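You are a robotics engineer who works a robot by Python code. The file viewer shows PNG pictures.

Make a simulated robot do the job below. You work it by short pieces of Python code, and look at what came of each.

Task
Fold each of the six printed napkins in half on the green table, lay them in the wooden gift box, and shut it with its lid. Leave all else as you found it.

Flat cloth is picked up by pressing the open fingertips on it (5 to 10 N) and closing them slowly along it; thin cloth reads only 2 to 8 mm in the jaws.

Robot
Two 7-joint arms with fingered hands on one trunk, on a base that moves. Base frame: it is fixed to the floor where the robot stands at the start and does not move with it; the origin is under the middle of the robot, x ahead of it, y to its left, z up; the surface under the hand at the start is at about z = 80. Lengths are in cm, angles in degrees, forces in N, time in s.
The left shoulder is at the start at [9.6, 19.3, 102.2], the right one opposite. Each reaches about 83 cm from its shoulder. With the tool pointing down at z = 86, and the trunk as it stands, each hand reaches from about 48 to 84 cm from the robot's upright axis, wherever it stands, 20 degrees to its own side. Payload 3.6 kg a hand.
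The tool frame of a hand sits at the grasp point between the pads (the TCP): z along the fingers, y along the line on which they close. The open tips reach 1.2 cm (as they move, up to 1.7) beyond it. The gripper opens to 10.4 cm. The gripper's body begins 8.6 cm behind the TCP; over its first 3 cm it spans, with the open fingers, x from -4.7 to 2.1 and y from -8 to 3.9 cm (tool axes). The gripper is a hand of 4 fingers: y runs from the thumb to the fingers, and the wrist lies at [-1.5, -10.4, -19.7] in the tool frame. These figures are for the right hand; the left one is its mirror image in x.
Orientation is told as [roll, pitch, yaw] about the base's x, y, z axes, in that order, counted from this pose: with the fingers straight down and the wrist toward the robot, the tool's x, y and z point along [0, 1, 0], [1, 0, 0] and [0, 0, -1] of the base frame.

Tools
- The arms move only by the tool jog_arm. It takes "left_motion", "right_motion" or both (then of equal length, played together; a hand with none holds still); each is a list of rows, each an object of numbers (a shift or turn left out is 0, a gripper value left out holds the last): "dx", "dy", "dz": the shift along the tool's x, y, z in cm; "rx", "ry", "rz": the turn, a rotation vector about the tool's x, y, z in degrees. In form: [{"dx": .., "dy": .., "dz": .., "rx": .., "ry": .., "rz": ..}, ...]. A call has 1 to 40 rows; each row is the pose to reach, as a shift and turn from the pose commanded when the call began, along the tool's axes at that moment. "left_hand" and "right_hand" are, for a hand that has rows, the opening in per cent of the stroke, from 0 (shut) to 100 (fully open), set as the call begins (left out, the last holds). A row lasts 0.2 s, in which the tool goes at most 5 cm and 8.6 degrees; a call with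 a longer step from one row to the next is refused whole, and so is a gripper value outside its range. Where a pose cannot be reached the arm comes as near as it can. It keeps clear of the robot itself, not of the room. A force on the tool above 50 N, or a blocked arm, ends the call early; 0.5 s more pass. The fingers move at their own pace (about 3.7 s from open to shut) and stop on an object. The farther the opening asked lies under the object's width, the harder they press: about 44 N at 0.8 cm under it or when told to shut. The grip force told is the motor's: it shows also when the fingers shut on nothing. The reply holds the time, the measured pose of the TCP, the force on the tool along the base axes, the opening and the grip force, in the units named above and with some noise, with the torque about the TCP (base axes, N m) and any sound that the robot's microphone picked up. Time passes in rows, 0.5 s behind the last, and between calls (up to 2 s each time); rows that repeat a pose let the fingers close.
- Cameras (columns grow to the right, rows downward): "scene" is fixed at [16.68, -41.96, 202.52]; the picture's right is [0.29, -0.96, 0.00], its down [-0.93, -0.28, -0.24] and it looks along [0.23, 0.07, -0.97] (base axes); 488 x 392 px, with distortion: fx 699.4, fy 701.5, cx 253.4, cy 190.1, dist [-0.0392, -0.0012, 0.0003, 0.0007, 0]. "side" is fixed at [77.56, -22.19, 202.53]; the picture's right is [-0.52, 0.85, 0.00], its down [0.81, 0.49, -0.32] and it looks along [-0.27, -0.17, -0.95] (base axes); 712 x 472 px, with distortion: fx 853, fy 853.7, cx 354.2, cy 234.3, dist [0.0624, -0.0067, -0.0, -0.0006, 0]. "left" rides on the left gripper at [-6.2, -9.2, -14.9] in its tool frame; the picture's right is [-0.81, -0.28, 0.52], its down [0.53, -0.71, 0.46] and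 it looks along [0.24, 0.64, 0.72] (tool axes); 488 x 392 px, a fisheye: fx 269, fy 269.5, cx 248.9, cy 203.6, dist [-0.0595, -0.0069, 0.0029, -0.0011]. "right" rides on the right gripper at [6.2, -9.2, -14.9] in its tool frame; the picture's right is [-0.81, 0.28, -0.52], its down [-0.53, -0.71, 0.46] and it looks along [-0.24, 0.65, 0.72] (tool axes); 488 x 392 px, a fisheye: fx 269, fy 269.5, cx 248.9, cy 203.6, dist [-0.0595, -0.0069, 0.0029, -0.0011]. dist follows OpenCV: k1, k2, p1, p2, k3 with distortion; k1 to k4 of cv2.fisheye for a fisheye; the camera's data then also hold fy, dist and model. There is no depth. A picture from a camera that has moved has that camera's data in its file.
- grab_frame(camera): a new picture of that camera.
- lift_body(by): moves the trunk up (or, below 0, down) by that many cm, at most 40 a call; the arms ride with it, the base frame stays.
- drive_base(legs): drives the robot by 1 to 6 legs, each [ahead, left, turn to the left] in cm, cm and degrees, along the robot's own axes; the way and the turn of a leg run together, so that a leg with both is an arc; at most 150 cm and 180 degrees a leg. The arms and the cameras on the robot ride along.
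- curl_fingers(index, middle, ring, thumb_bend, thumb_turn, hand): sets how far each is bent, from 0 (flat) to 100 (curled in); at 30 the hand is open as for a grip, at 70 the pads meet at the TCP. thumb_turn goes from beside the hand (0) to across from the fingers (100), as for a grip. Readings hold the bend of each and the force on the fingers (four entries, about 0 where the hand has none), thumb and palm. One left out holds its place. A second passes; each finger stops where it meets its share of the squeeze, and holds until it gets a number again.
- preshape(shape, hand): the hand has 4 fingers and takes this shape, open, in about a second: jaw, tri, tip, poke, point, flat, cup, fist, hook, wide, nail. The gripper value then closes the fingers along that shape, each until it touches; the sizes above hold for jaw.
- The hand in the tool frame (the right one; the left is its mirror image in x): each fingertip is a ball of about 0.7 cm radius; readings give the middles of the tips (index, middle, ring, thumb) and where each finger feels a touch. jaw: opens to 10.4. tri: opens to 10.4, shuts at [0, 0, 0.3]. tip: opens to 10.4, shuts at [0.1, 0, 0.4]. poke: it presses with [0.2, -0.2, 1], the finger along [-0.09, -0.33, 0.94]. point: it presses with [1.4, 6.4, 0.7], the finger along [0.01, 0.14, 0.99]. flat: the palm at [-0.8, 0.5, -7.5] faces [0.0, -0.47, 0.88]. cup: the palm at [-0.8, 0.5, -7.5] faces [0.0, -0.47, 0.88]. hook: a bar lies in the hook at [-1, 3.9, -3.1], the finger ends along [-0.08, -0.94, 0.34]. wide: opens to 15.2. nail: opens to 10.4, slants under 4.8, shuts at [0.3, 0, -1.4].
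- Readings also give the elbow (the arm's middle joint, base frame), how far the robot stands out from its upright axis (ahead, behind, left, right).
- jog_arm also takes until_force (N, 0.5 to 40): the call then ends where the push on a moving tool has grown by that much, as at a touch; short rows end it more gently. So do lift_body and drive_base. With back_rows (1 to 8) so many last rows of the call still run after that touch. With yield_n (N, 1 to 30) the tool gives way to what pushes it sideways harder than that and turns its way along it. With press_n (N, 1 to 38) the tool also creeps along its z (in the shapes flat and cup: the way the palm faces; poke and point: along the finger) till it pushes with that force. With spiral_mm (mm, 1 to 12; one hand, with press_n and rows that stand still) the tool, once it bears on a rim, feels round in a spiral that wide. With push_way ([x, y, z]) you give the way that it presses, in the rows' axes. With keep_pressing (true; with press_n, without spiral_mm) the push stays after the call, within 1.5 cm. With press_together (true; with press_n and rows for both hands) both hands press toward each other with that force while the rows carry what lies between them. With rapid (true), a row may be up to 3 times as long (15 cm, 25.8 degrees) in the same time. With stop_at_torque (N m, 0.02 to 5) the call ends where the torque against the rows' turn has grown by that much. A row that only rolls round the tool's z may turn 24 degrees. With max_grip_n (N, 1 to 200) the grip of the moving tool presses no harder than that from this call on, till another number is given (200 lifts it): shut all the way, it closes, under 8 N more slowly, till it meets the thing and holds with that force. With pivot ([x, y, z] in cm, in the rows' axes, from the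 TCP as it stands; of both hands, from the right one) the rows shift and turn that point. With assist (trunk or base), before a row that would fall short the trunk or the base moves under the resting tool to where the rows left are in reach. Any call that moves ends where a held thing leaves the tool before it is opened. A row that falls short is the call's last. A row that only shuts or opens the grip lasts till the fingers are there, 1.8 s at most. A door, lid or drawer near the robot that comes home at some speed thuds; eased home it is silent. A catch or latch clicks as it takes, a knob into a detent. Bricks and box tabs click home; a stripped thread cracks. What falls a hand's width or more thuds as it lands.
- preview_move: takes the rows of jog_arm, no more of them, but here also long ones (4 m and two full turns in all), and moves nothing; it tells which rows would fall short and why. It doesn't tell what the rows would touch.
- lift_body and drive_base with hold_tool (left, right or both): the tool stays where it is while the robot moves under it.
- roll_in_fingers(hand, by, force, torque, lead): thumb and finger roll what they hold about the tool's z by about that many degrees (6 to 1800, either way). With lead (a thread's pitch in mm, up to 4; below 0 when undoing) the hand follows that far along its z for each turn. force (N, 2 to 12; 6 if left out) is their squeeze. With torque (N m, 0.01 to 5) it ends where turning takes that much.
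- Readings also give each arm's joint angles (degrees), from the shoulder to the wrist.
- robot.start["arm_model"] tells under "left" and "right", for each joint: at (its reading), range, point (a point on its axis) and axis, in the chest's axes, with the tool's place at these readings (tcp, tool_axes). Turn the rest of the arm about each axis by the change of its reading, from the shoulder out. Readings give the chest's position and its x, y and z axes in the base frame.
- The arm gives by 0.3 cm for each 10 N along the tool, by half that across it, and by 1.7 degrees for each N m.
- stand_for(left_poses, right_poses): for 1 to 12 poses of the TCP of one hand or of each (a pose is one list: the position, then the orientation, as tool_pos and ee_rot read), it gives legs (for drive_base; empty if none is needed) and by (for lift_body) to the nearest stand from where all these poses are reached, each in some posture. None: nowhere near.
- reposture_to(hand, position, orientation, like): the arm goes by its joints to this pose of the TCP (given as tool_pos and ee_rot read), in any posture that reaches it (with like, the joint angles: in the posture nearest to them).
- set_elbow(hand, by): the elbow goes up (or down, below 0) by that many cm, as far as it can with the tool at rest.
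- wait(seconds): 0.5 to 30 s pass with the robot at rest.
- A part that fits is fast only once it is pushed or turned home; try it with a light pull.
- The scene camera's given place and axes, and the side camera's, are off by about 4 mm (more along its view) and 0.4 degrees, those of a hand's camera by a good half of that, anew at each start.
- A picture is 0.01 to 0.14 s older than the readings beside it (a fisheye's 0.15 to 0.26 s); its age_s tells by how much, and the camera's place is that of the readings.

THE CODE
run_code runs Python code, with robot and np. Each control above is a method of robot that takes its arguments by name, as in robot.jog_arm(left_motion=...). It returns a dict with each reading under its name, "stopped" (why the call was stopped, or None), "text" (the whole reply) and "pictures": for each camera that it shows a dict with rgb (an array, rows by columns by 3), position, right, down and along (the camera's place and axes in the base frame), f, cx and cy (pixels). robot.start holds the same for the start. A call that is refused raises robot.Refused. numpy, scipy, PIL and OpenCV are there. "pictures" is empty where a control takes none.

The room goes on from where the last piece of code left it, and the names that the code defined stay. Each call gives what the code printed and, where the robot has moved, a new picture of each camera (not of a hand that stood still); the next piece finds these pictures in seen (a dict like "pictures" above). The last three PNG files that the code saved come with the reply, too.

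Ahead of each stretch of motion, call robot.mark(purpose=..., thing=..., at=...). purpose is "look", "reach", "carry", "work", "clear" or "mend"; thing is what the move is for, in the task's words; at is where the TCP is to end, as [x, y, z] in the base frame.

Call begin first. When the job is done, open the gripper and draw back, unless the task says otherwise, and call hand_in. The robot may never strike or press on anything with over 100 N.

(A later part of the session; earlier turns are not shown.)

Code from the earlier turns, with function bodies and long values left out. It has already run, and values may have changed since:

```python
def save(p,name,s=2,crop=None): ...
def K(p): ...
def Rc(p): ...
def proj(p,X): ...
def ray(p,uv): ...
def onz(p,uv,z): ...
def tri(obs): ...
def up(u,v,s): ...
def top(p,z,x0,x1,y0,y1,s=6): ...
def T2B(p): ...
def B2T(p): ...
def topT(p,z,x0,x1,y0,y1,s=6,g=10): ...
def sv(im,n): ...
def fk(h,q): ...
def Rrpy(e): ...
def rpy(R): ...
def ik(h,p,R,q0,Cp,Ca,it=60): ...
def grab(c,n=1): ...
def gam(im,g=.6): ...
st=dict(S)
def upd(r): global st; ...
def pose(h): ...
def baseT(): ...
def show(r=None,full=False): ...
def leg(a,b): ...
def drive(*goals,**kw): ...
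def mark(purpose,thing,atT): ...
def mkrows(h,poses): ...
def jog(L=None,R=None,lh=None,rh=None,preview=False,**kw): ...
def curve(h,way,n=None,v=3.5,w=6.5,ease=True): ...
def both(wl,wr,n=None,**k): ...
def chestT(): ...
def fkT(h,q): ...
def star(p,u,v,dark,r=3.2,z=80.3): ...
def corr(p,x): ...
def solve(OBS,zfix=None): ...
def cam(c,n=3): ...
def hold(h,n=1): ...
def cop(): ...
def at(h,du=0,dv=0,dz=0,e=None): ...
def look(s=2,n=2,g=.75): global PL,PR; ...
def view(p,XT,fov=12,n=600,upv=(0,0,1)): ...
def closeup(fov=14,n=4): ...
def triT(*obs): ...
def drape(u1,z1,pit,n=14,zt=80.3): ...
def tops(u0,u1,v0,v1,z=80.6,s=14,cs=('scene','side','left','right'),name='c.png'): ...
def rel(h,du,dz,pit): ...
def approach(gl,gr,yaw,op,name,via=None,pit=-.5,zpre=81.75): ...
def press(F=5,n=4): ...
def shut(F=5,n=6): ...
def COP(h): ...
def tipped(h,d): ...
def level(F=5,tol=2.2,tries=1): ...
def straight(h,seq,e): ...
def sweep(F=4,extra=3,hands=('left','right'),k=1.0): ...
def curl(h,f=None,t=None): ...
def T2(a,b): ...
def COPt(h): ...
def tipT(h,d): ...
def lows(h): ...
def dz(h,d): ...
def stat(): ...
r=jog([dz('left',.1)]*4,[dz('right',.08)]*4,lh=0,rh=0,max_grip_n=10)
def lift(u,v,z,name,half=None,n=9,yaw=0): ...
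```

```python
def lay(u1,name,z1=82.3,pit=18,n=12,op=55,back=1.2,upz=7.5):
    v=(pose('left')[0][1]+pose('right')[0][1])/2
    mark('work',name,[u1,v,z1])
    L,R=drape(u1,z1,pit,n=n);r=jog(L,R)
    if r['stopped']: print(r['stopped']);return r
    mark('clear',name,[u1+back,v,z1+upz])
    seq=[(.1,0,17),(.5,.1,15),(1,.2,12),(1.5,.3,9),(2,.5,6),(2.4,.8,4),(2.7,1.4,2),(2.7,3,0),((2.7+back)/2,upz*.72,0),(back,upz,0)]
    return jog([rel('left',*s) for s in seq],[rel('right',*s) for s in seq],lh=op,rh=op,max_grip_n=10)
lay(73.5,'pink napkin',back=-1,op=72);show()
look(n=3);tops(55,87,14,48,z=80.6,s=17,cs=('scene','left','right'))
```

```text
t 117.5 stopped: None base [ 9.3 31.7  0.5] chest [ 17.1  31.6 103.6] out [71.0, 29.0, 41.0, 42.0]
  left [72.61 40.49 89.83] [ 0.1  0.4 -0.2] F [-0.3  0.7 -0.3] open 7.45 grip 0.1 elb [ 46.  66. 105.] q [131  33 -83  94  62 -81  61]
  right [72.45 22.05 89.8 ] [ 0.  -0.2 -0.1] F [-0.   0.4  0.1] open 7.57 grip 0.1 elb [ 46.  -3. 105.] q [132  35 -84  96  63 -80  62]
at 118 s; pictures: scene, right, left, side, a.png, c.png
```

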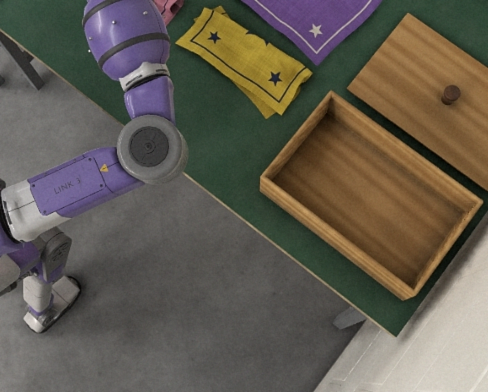

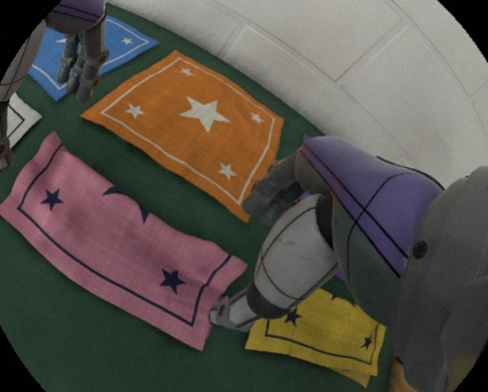

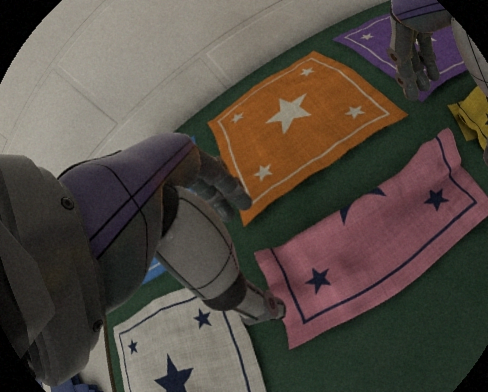

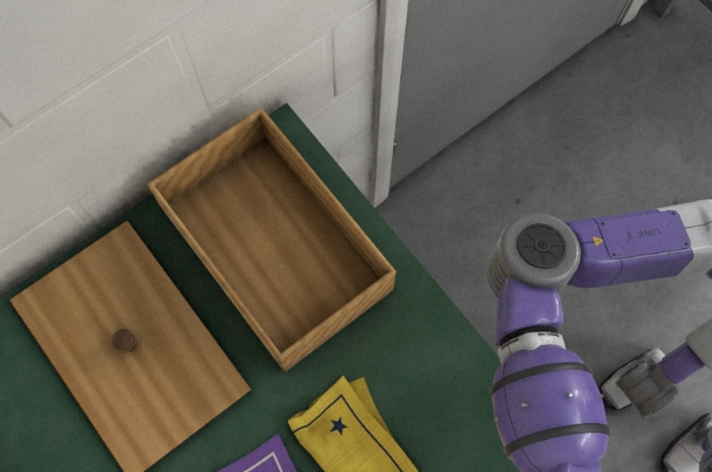

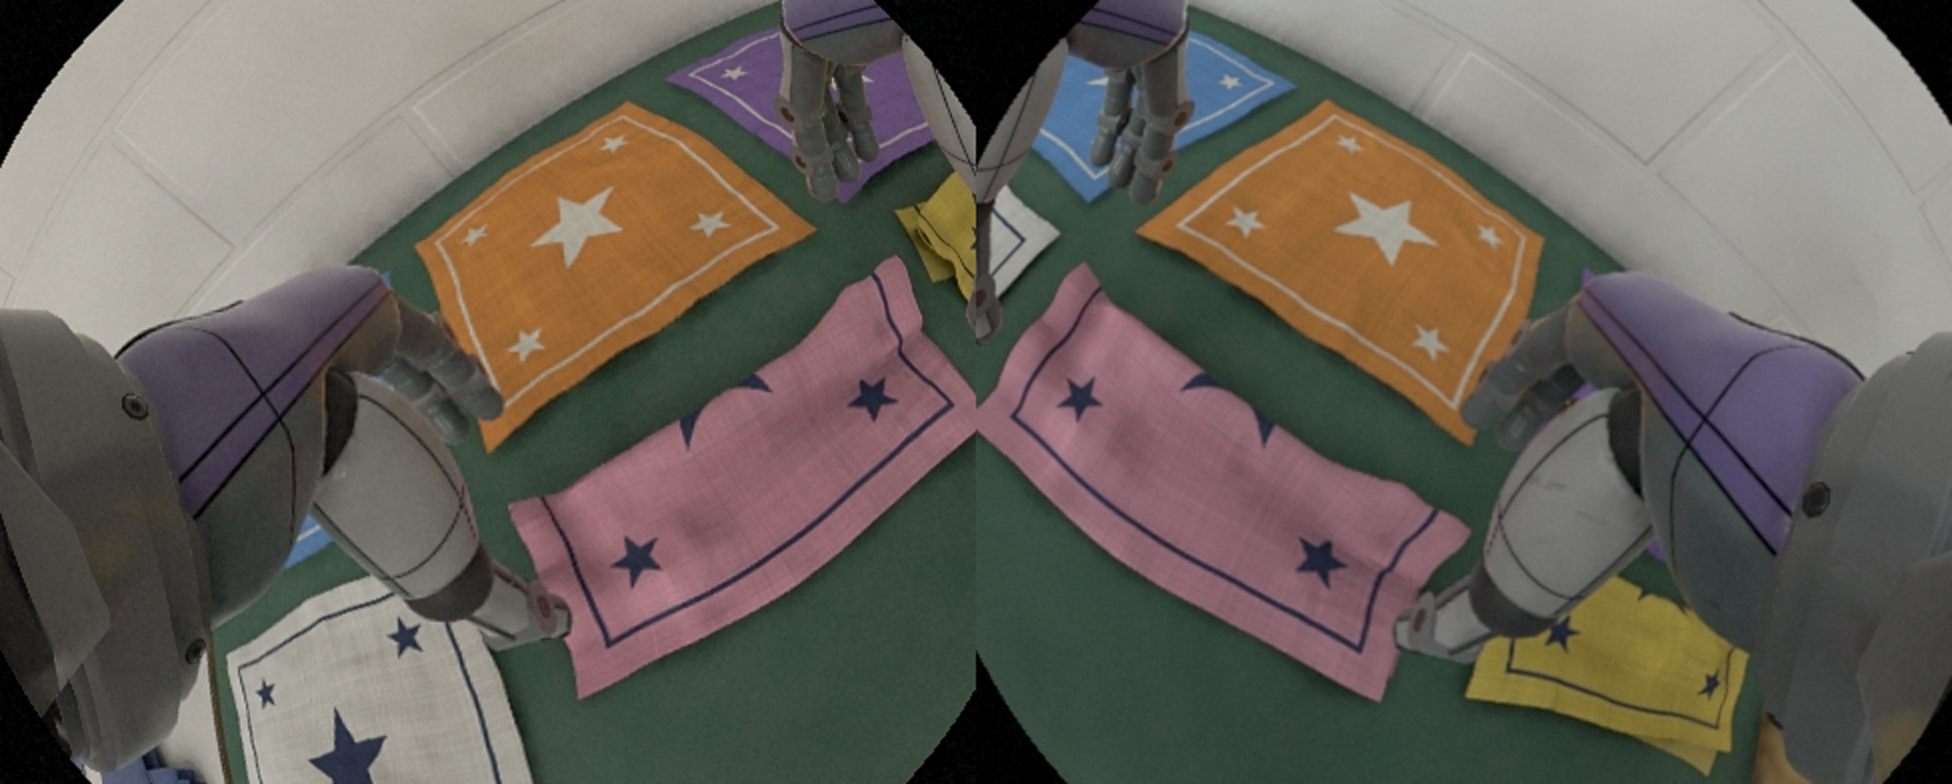

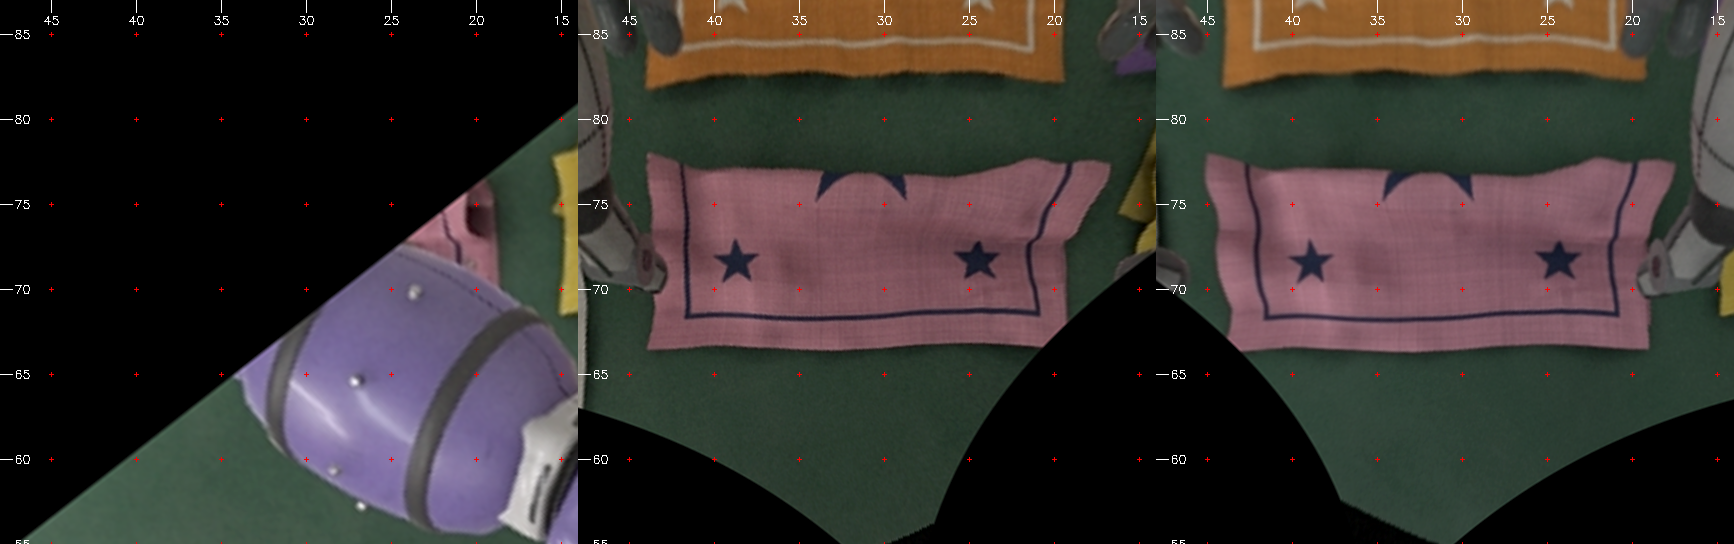

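```python
for k,a,b in [('fold L corner',(511,505),(1085,263)),('fold L line',(544,497),(1101,287)),('fold R corner',(898,256),(1470,531)),('fold R line',(873,274),(1437,511)),('star L',(636,560),(1081,397)),('star R',(873,399),(1320,561)),('leg',(688,449),(1182,391))]:
    print(k,T2(a,b))
mark('reach','white napkin',[66,60.3,90])
r=drive([9,57,0]);show()
look(n=4)
sv(gam(np.hstack([view(PL,[72,43,81],20,640),view(PR,[72,43,81],20,640),view(cam('scene',6),[72,25,81],24,640,(1,0,0))]),.7),'b.png')
sv(gam(np.hstack([topT(p,80.5,50,112,15,100,10,5) for p in(PL,PR)]),.8),'c.png')
```

```text
fold L corner (array([75.8, 42.4, 84.1]), [array([-0.3, -0.4]), array([-0.3,  0.4])])
fold L line (array([75.7, 41. , 83.4]), [array([-0.3, -0.5]), array([-0.3,  0.5])])
fold R corner (array([75.6, 18.8, 83.5]), [array([-0.3, -0.5]), array([-0.3,  0.5])])
fold R line (array([76. , 20.6, 82.9]), [array([-0.2, -0.4]), array([-0.2,  0.4])])
star L (array([71.5, 38.7, 81. ]), [array([-0.1, -0.2]), array([-0.1,  0.2])])
star R (array([71.9, 24.2, 79.7]), [array([-0.1, -0.2]), array([-0.1,  0.2])])
leg (array([74.3, 34. , 82.6]), [array([-0.2, -0.3]), array([-0.2,  0.3])])
t 120.4 stopped: None base [ 9.1 56.6 -0.2] chest [ 17.   56.6 103.6] out [71.0, 29.0, 41.0, 42.0]
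  left [72.65 64.77 89.81] [ 0.1  0.4 -0.9] F [-0.3 -0.  -0.4] open 7.45 grip 0.1 elb [ 47.  90. 105.] q [131  33 -83  94  62 -81  61]
  right [72.25 46.4  89.81] [ 0.  -0.1 -0.7] F [-0.1  0.2 -0.1] open 7.57 grip 0.1 elb [ 45.  22. 105.] q [132  35 -84  96  63 -80  62]
at 120 s; pictures: scene, right, left, side, a.png, b.png, c.png
```

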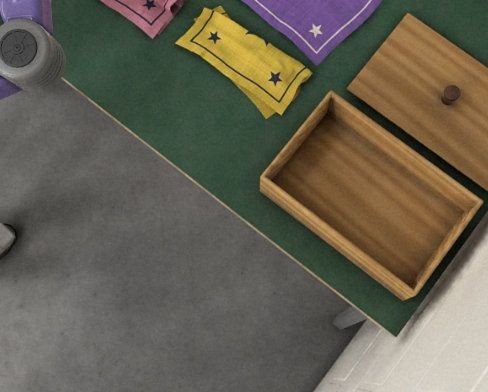

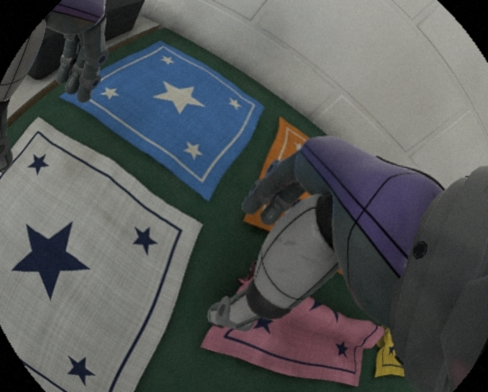

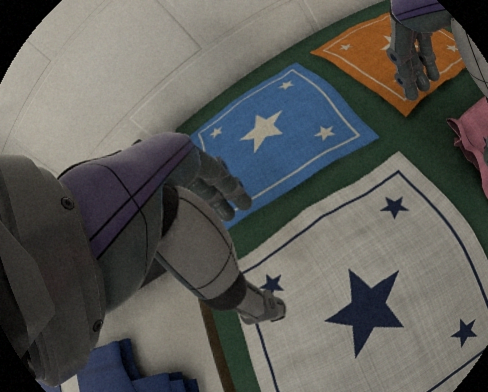

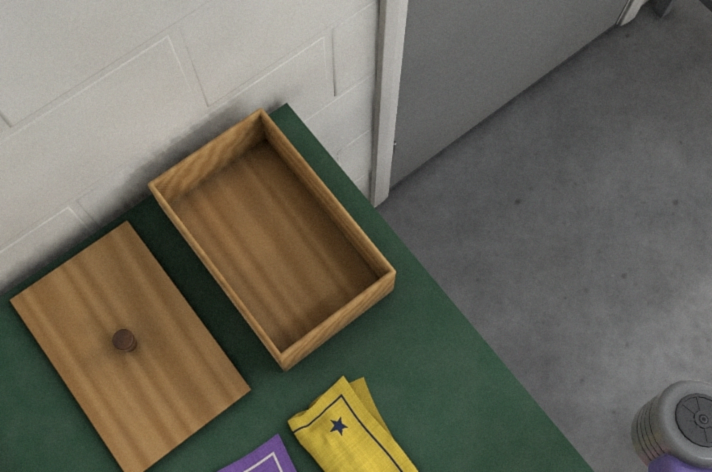

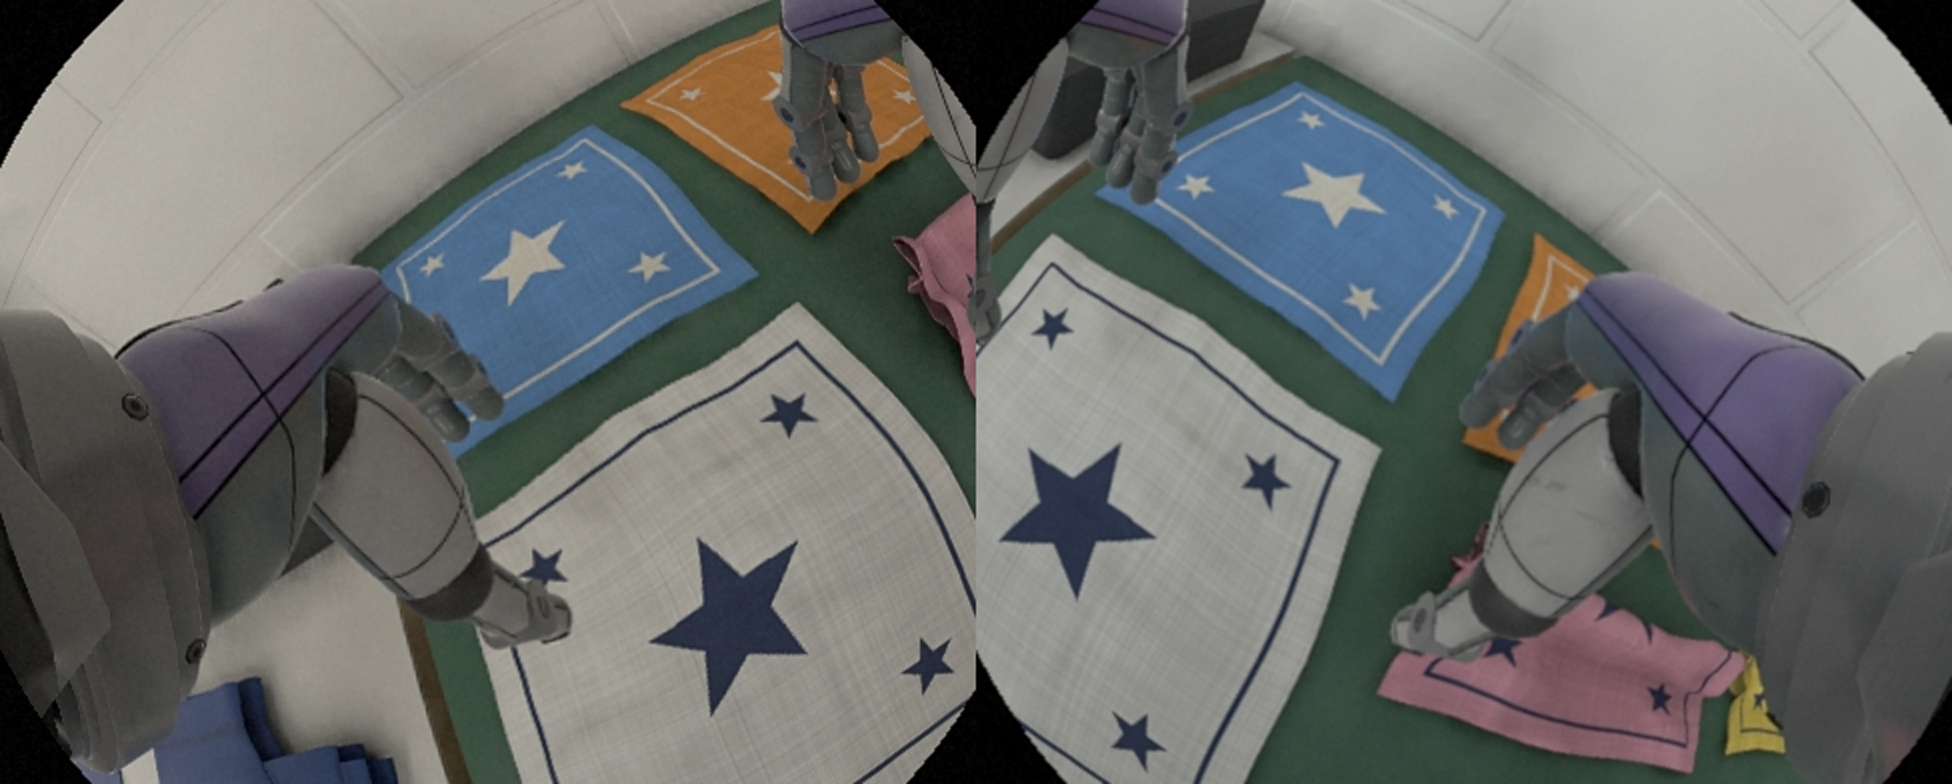

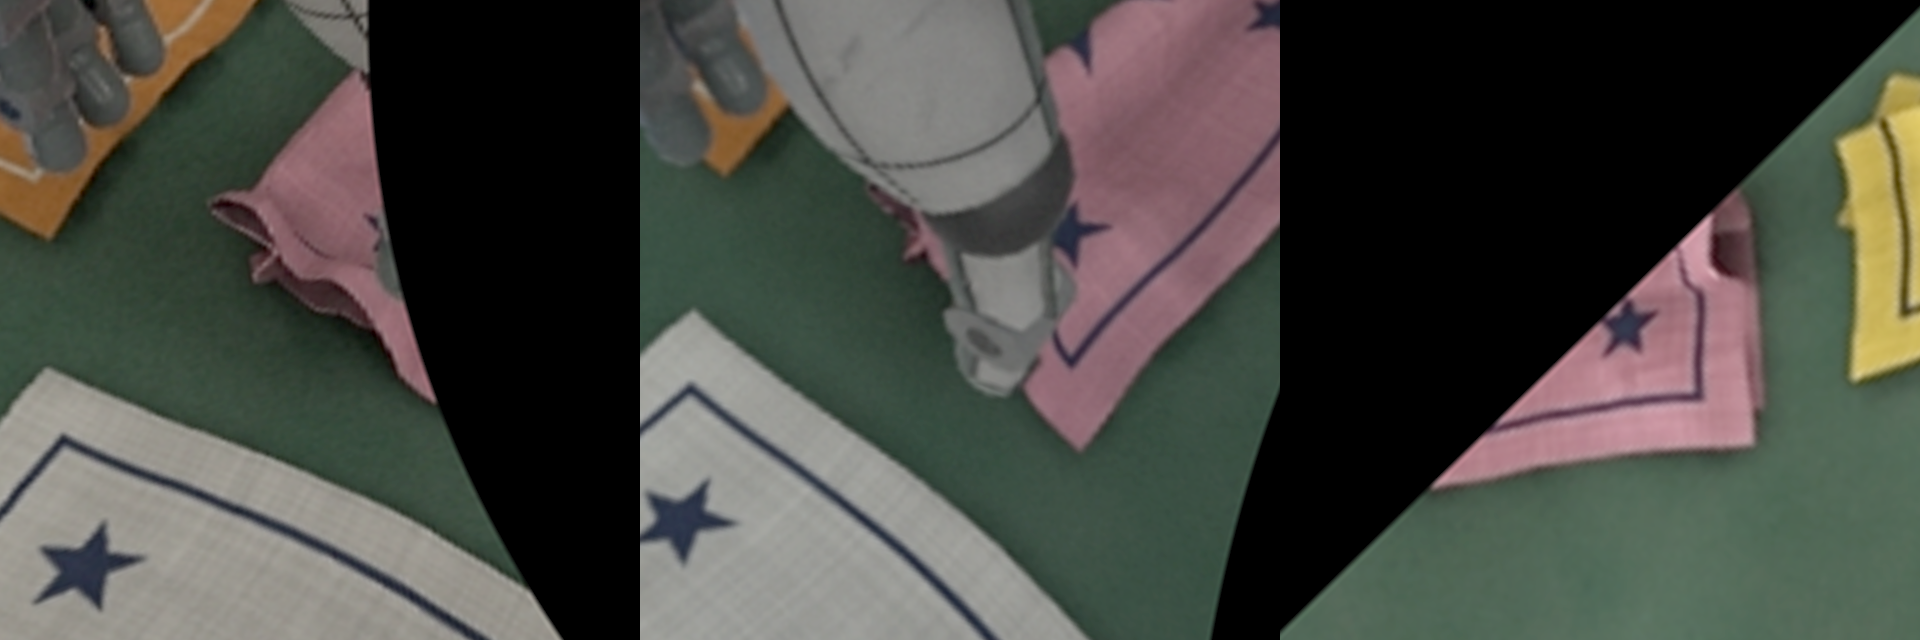

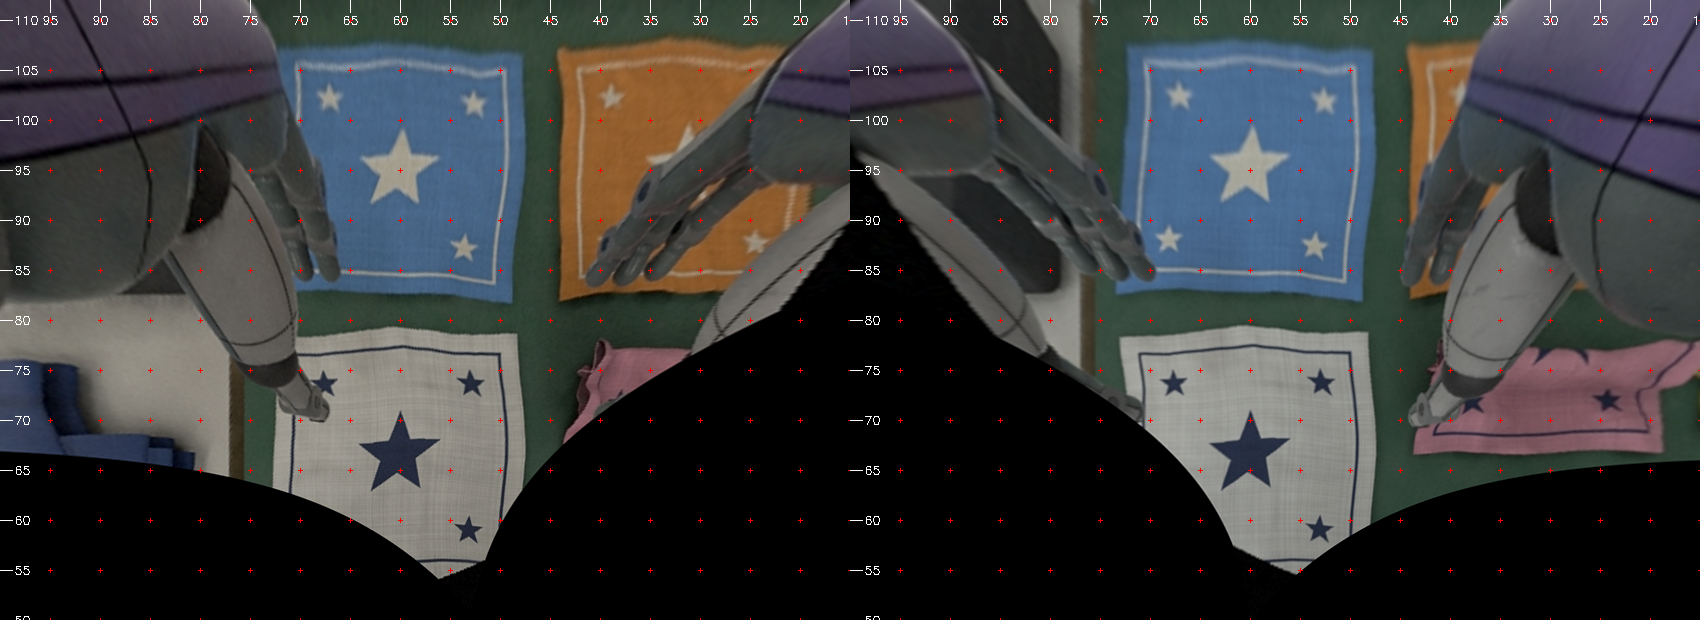

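```python
PW0=(PL,PR)
def stars(pts,dark,cams):
    out=[]
    for u,v in pts:
        o=[star(p,u,v,dark,z=80.45) for p in cams];o=[x[:2] for x in o if x and 2.3<x[2]<3.5]
        out.append(np.mean(o,0).round(2) if o else None)
    return out
print('white',stars([(73.6,67.7),(73.7,53),(59,67.8),(59,53.1)],1,PW0))
print('blue',stars([(102.3,67.1),(101.8,52.7),(88.1,68.2),(87.3,53.6)],0,PW0))
Z0={}
def zero():
    for h in('left','right'): Z0[h]=(np.array(st[h+'_contact_force']),np.array(st[h+'_ft_torque']))
def FC(h):
    R=Rrpy(st[h+'_ee_rot']);F=np.array(st[h+'_contact_force'])-Z0[h][0];T=np.array(st[h+'_ft_torque'])-Z0[h][1]
    y=R[:,1].copy();y[2]=0;y/=np.linalg.norm(y);side=np.cross([0,0,1],y)
    return round(float(F[2]),1),round(float(-(T@side)/max(F[2],1.5)*100),1)
def land(gl,gr,yaw,name,op=72,F=3.2):
    approach(gl,gr,yaw,op,name,pit=-.55,zpre=81.45);zero()
    mark('work',name,[(gl[0]+gr[0])/2,(gl[1]+gr[1])/2,81.2])
    press(F,3)
    print({h:(pose(h)[0].round(2).tolist(),rpy(pose(h)[1]).round(1).tolist(),FC(h)) for h in('left','right')})
def gather(F=3.2):
    d={h:float(np.clip(-.08*FC(h)[1],-.35,.35)) for h in('left','right')}
    r=jog([tipT('left',d['left'])]*10,[tipT('right',d['right'])]*10,lh=0,rh=0,press_n=F,max_grip_n=10)
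    print(r['stopped'],[st[h+'_fingertips'] for h in('left','right')],[FC(h) for h in('left','right')])
    r=jog([dz('left',.1)]*6,[dz('right',.1)]*6,lh=0,rh=0,max_grip_n=10)
    print(r['stopped'],[st[h+'_fingertips'] for h in('left','right')],[(st[h+'_opening'],st[h+'_gripper_force']) for h in('left','right')])
land([66.15,69.5],[66.2,51.3],0,'white napkin')
```

```text
white [array([73.69, 67.67]), array([73.73, 52.91]), None, None]
blue [array([102.39,  67.09]), array([101.84,  52.6 ]), array([88.15, 68.23]), array([87.38, 53.6 ])]
{'left': ([66.16, 69.56, 81.2], [0.0, -0.6, 0.1], (1.5, 3.7)), 'right': ([66.19, 51.37, 81.18], [-0.0, -0.3, -0.3], (1.7, 3.3))}
at 123 s; pictures: scene, right, left, side
```

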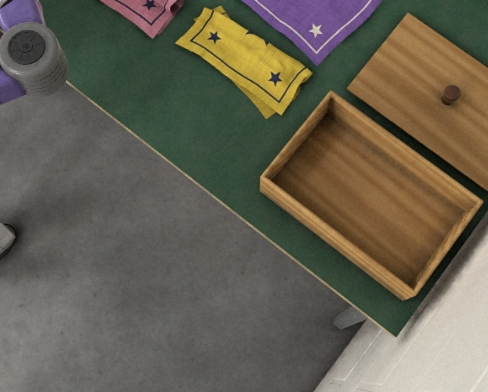

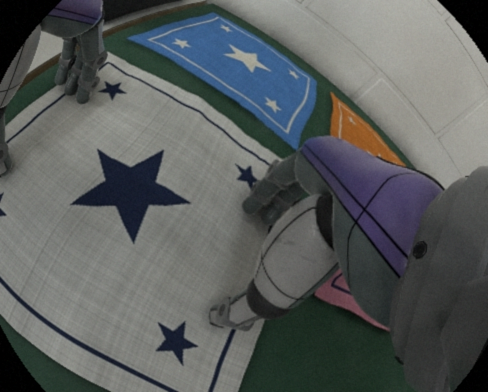

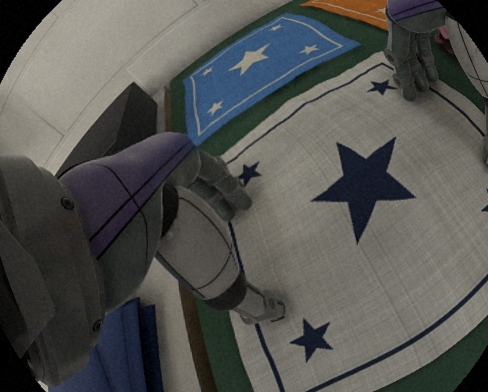

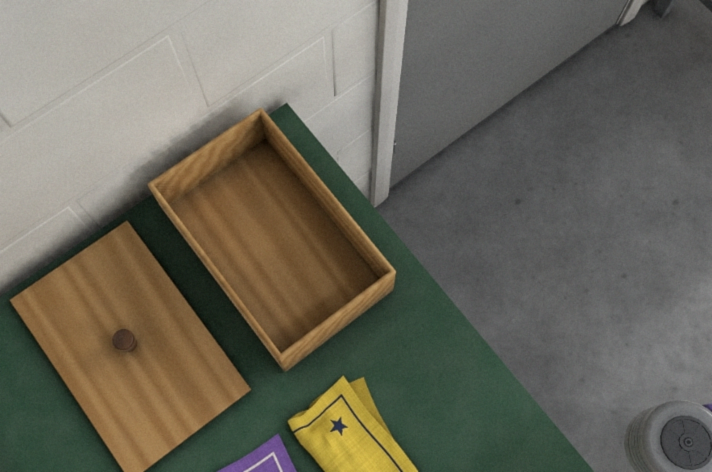

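```python
PW1=(cam('left',3),cam('right',3))
def balance(F=3.2):
    d={h:float(np.clip(-.08*FC(h)[1],-.35,.35)) for h in('left','right')}
    jog([tipT('left',d['left'])]*3,[tipT('right',d['right'])]*3,press_n=F);print('bal',[FC(h) for h in('left','right')])
balance()
gather()
closeup();tops(50,82,44,78,z=80.3,s=17,cs=('left','right'))
```

```text
bal [(3.6, 1.8), (2.3, -3.3)]
None [[[-0.66, 0.48, 0.34], [1.11, 1.33, 0.51], [2.84, 0.65, 0.12], [0.13, -2.93, 0.33]], [[0.7, 0.78, 0.38], [-1.1, 1.0, 0.36], [-2.79, 0.31, 0.04], [-0.01, -3.0, 0.42]]] [(4.2, -3.5), (5.2, -3.9)]
None [[[-0.49, -0.15, 0.36], [1.08, -0.11, 0.36], [2.74, -0.08, 0.06], [0.04, -1.51, 0.16]], [[0.57, -0.34, 0.22], [-1.13, -0.31, 0.24], [-2.75, -0.09, 0.0], [0.03, -1.72, 0.42]]] [(0.03, 10.0), (0.0, 10.2)]
at 129 s; pictures: scene, right, left, side, a.png, b.png, c.png
```

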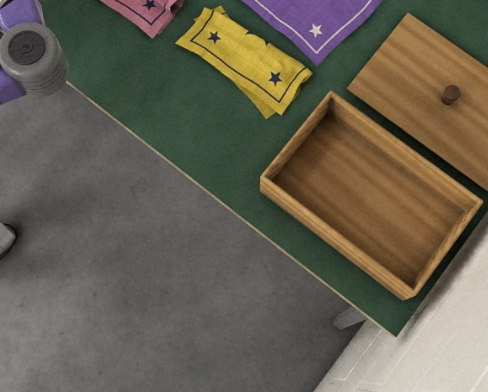

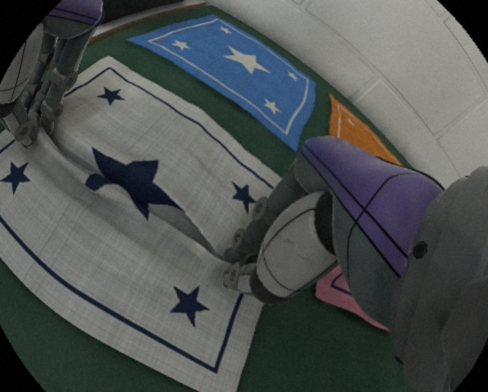

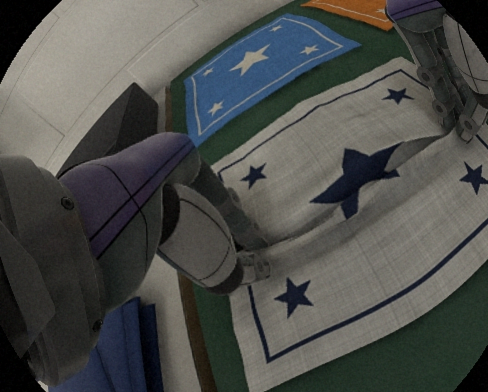

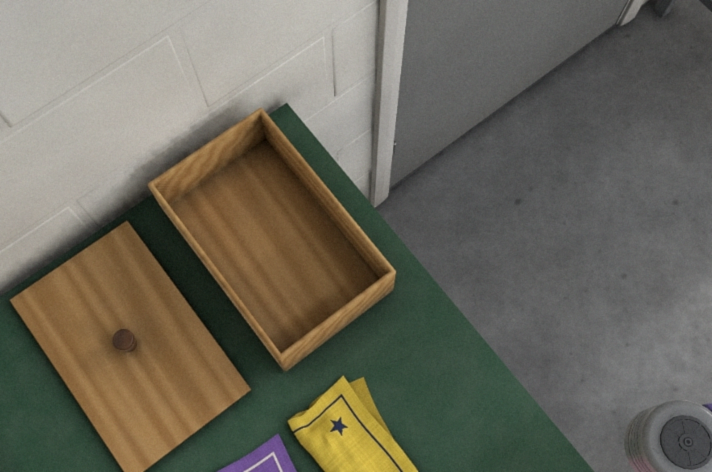

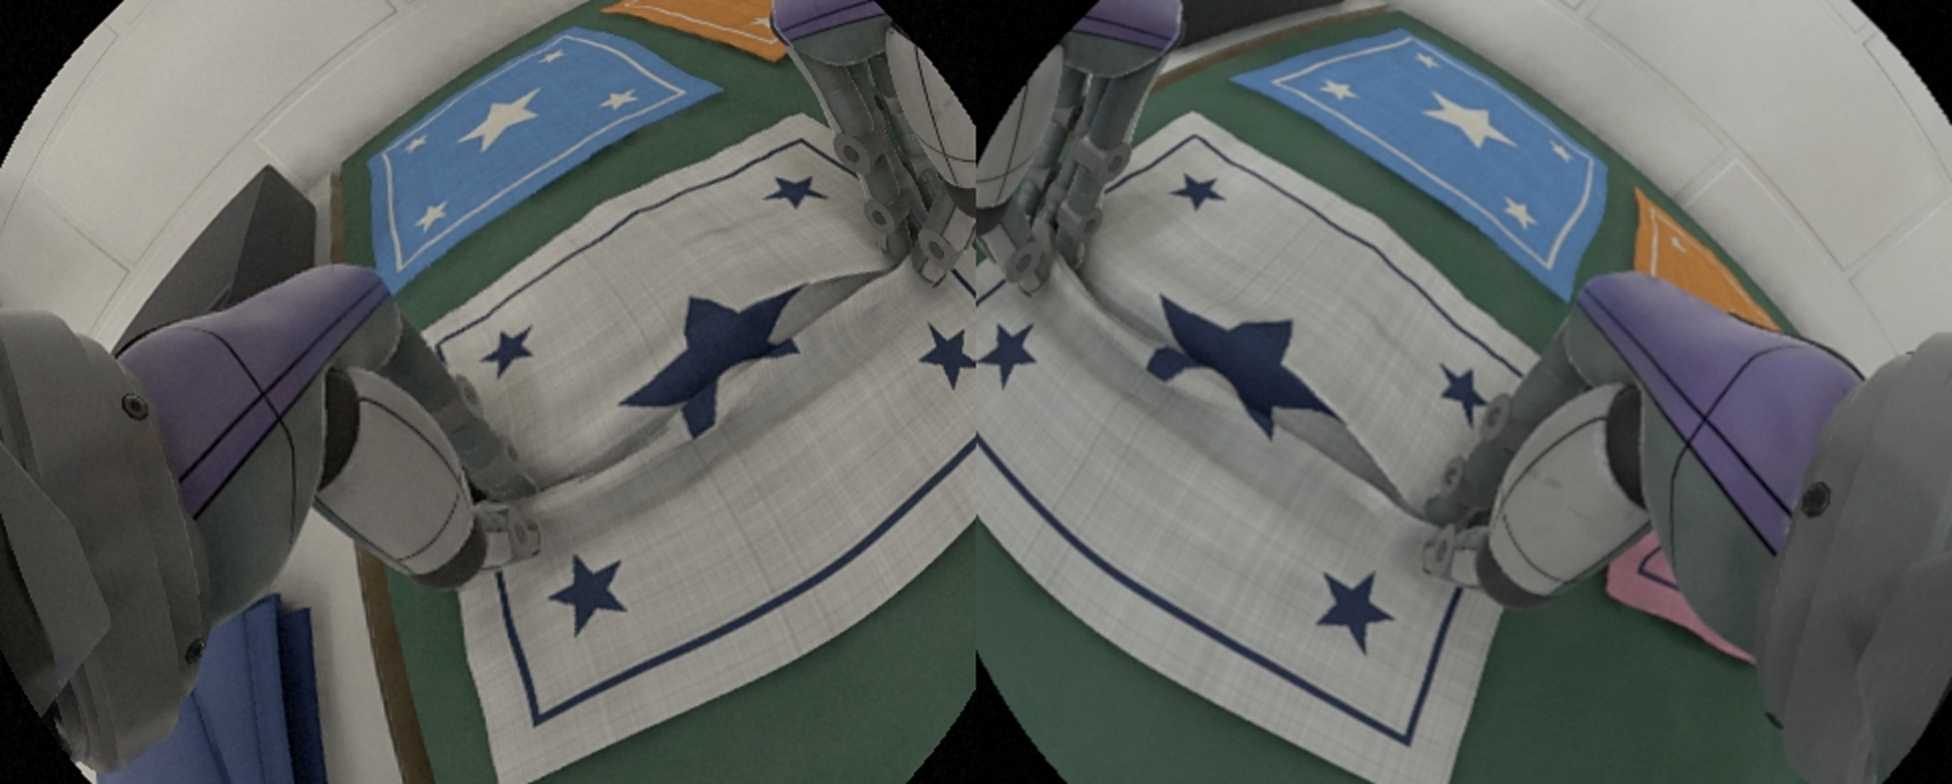

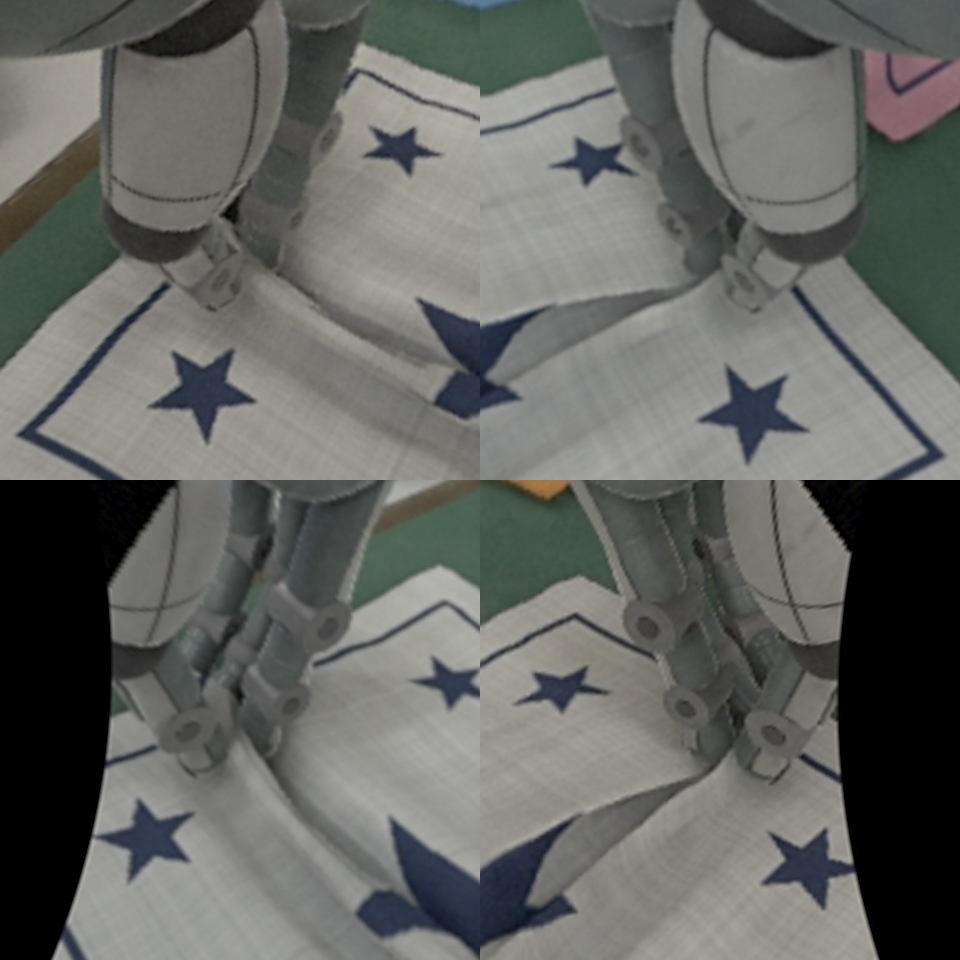

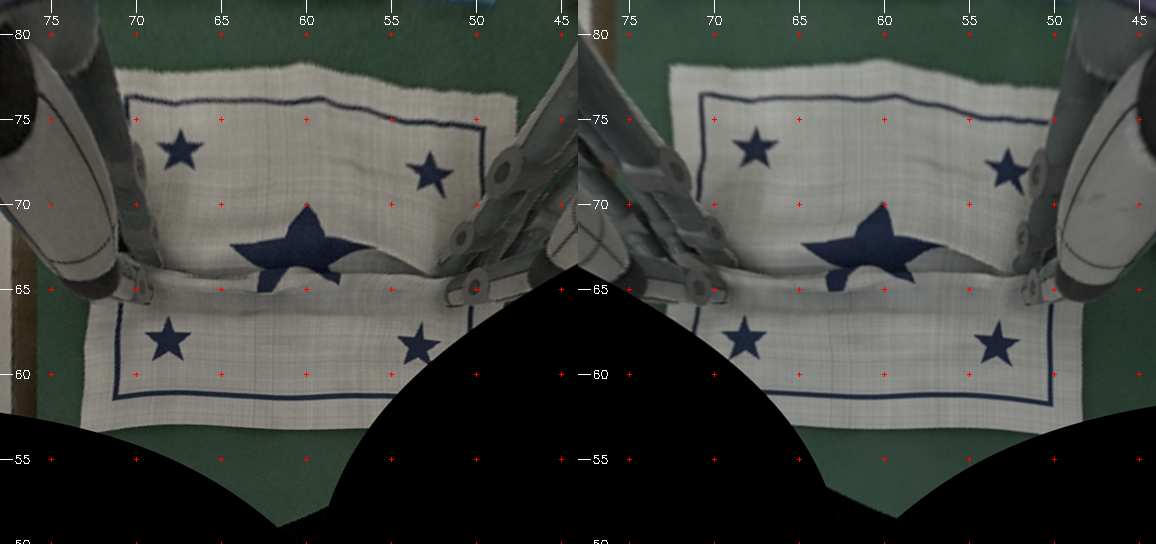

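```python
lift(63,60.4,94.3,'white napkin',n=10);show(full=True)
look(n=2)
PW2=(PL,PR)
sv(gam(np.hstack([view(PL,[63,60.4,87],36,800),view(PR,[63,60.4,87],36,800)]),.7),'b.png')
```

```text
t 131.0 stopped: None base [ 9.1 56.6 -0.2] chest [ 17.   56.6 103.7] out [58.0, 29.0, 47.0, 40.0]
  left [63.02 69.54 94.27] [ 0.1 -0.3  0. ] F [-0.2 -1.1 -0.5] open 0.06 grip 9.6 elb [ 42.  97. 106.] q [134  48 -76 118  68 -92  68]
     tips [[-0.49, -0.15, 0.36], [0.96, -0.14, 0.29], [2.74, -0.08, 0.06], [0.04, -1.51, 0.16]] ff [0.0, 0.1, 0.1, 0.1, 0.1, 0.1] bend [71.0, 72.0, 72.0, 63.0, 100.0]
  right [63.   51.16 94.25] [-0.1  0.2  0.2] F [-0.1  1.3 -0.2] open 0.0 grip 10.1 elb [ 45.  22. 108.] q [136  33 -79 113  68 -94  76]
     tips [[0.77, -0.27, 0.24], [-0.97, -0.31, 0.31], [-2.75, -0.09, 0.0], [0.1, -1.72, 0.27]] ff [0.0, 0.0, 0.0, 0.1, 0.0, 0.0] bend [71.0, 72.0, 72.0, 63.0, 100.0]
at 131 s; pictures: scene, right, left, side, a.png, b.png
```

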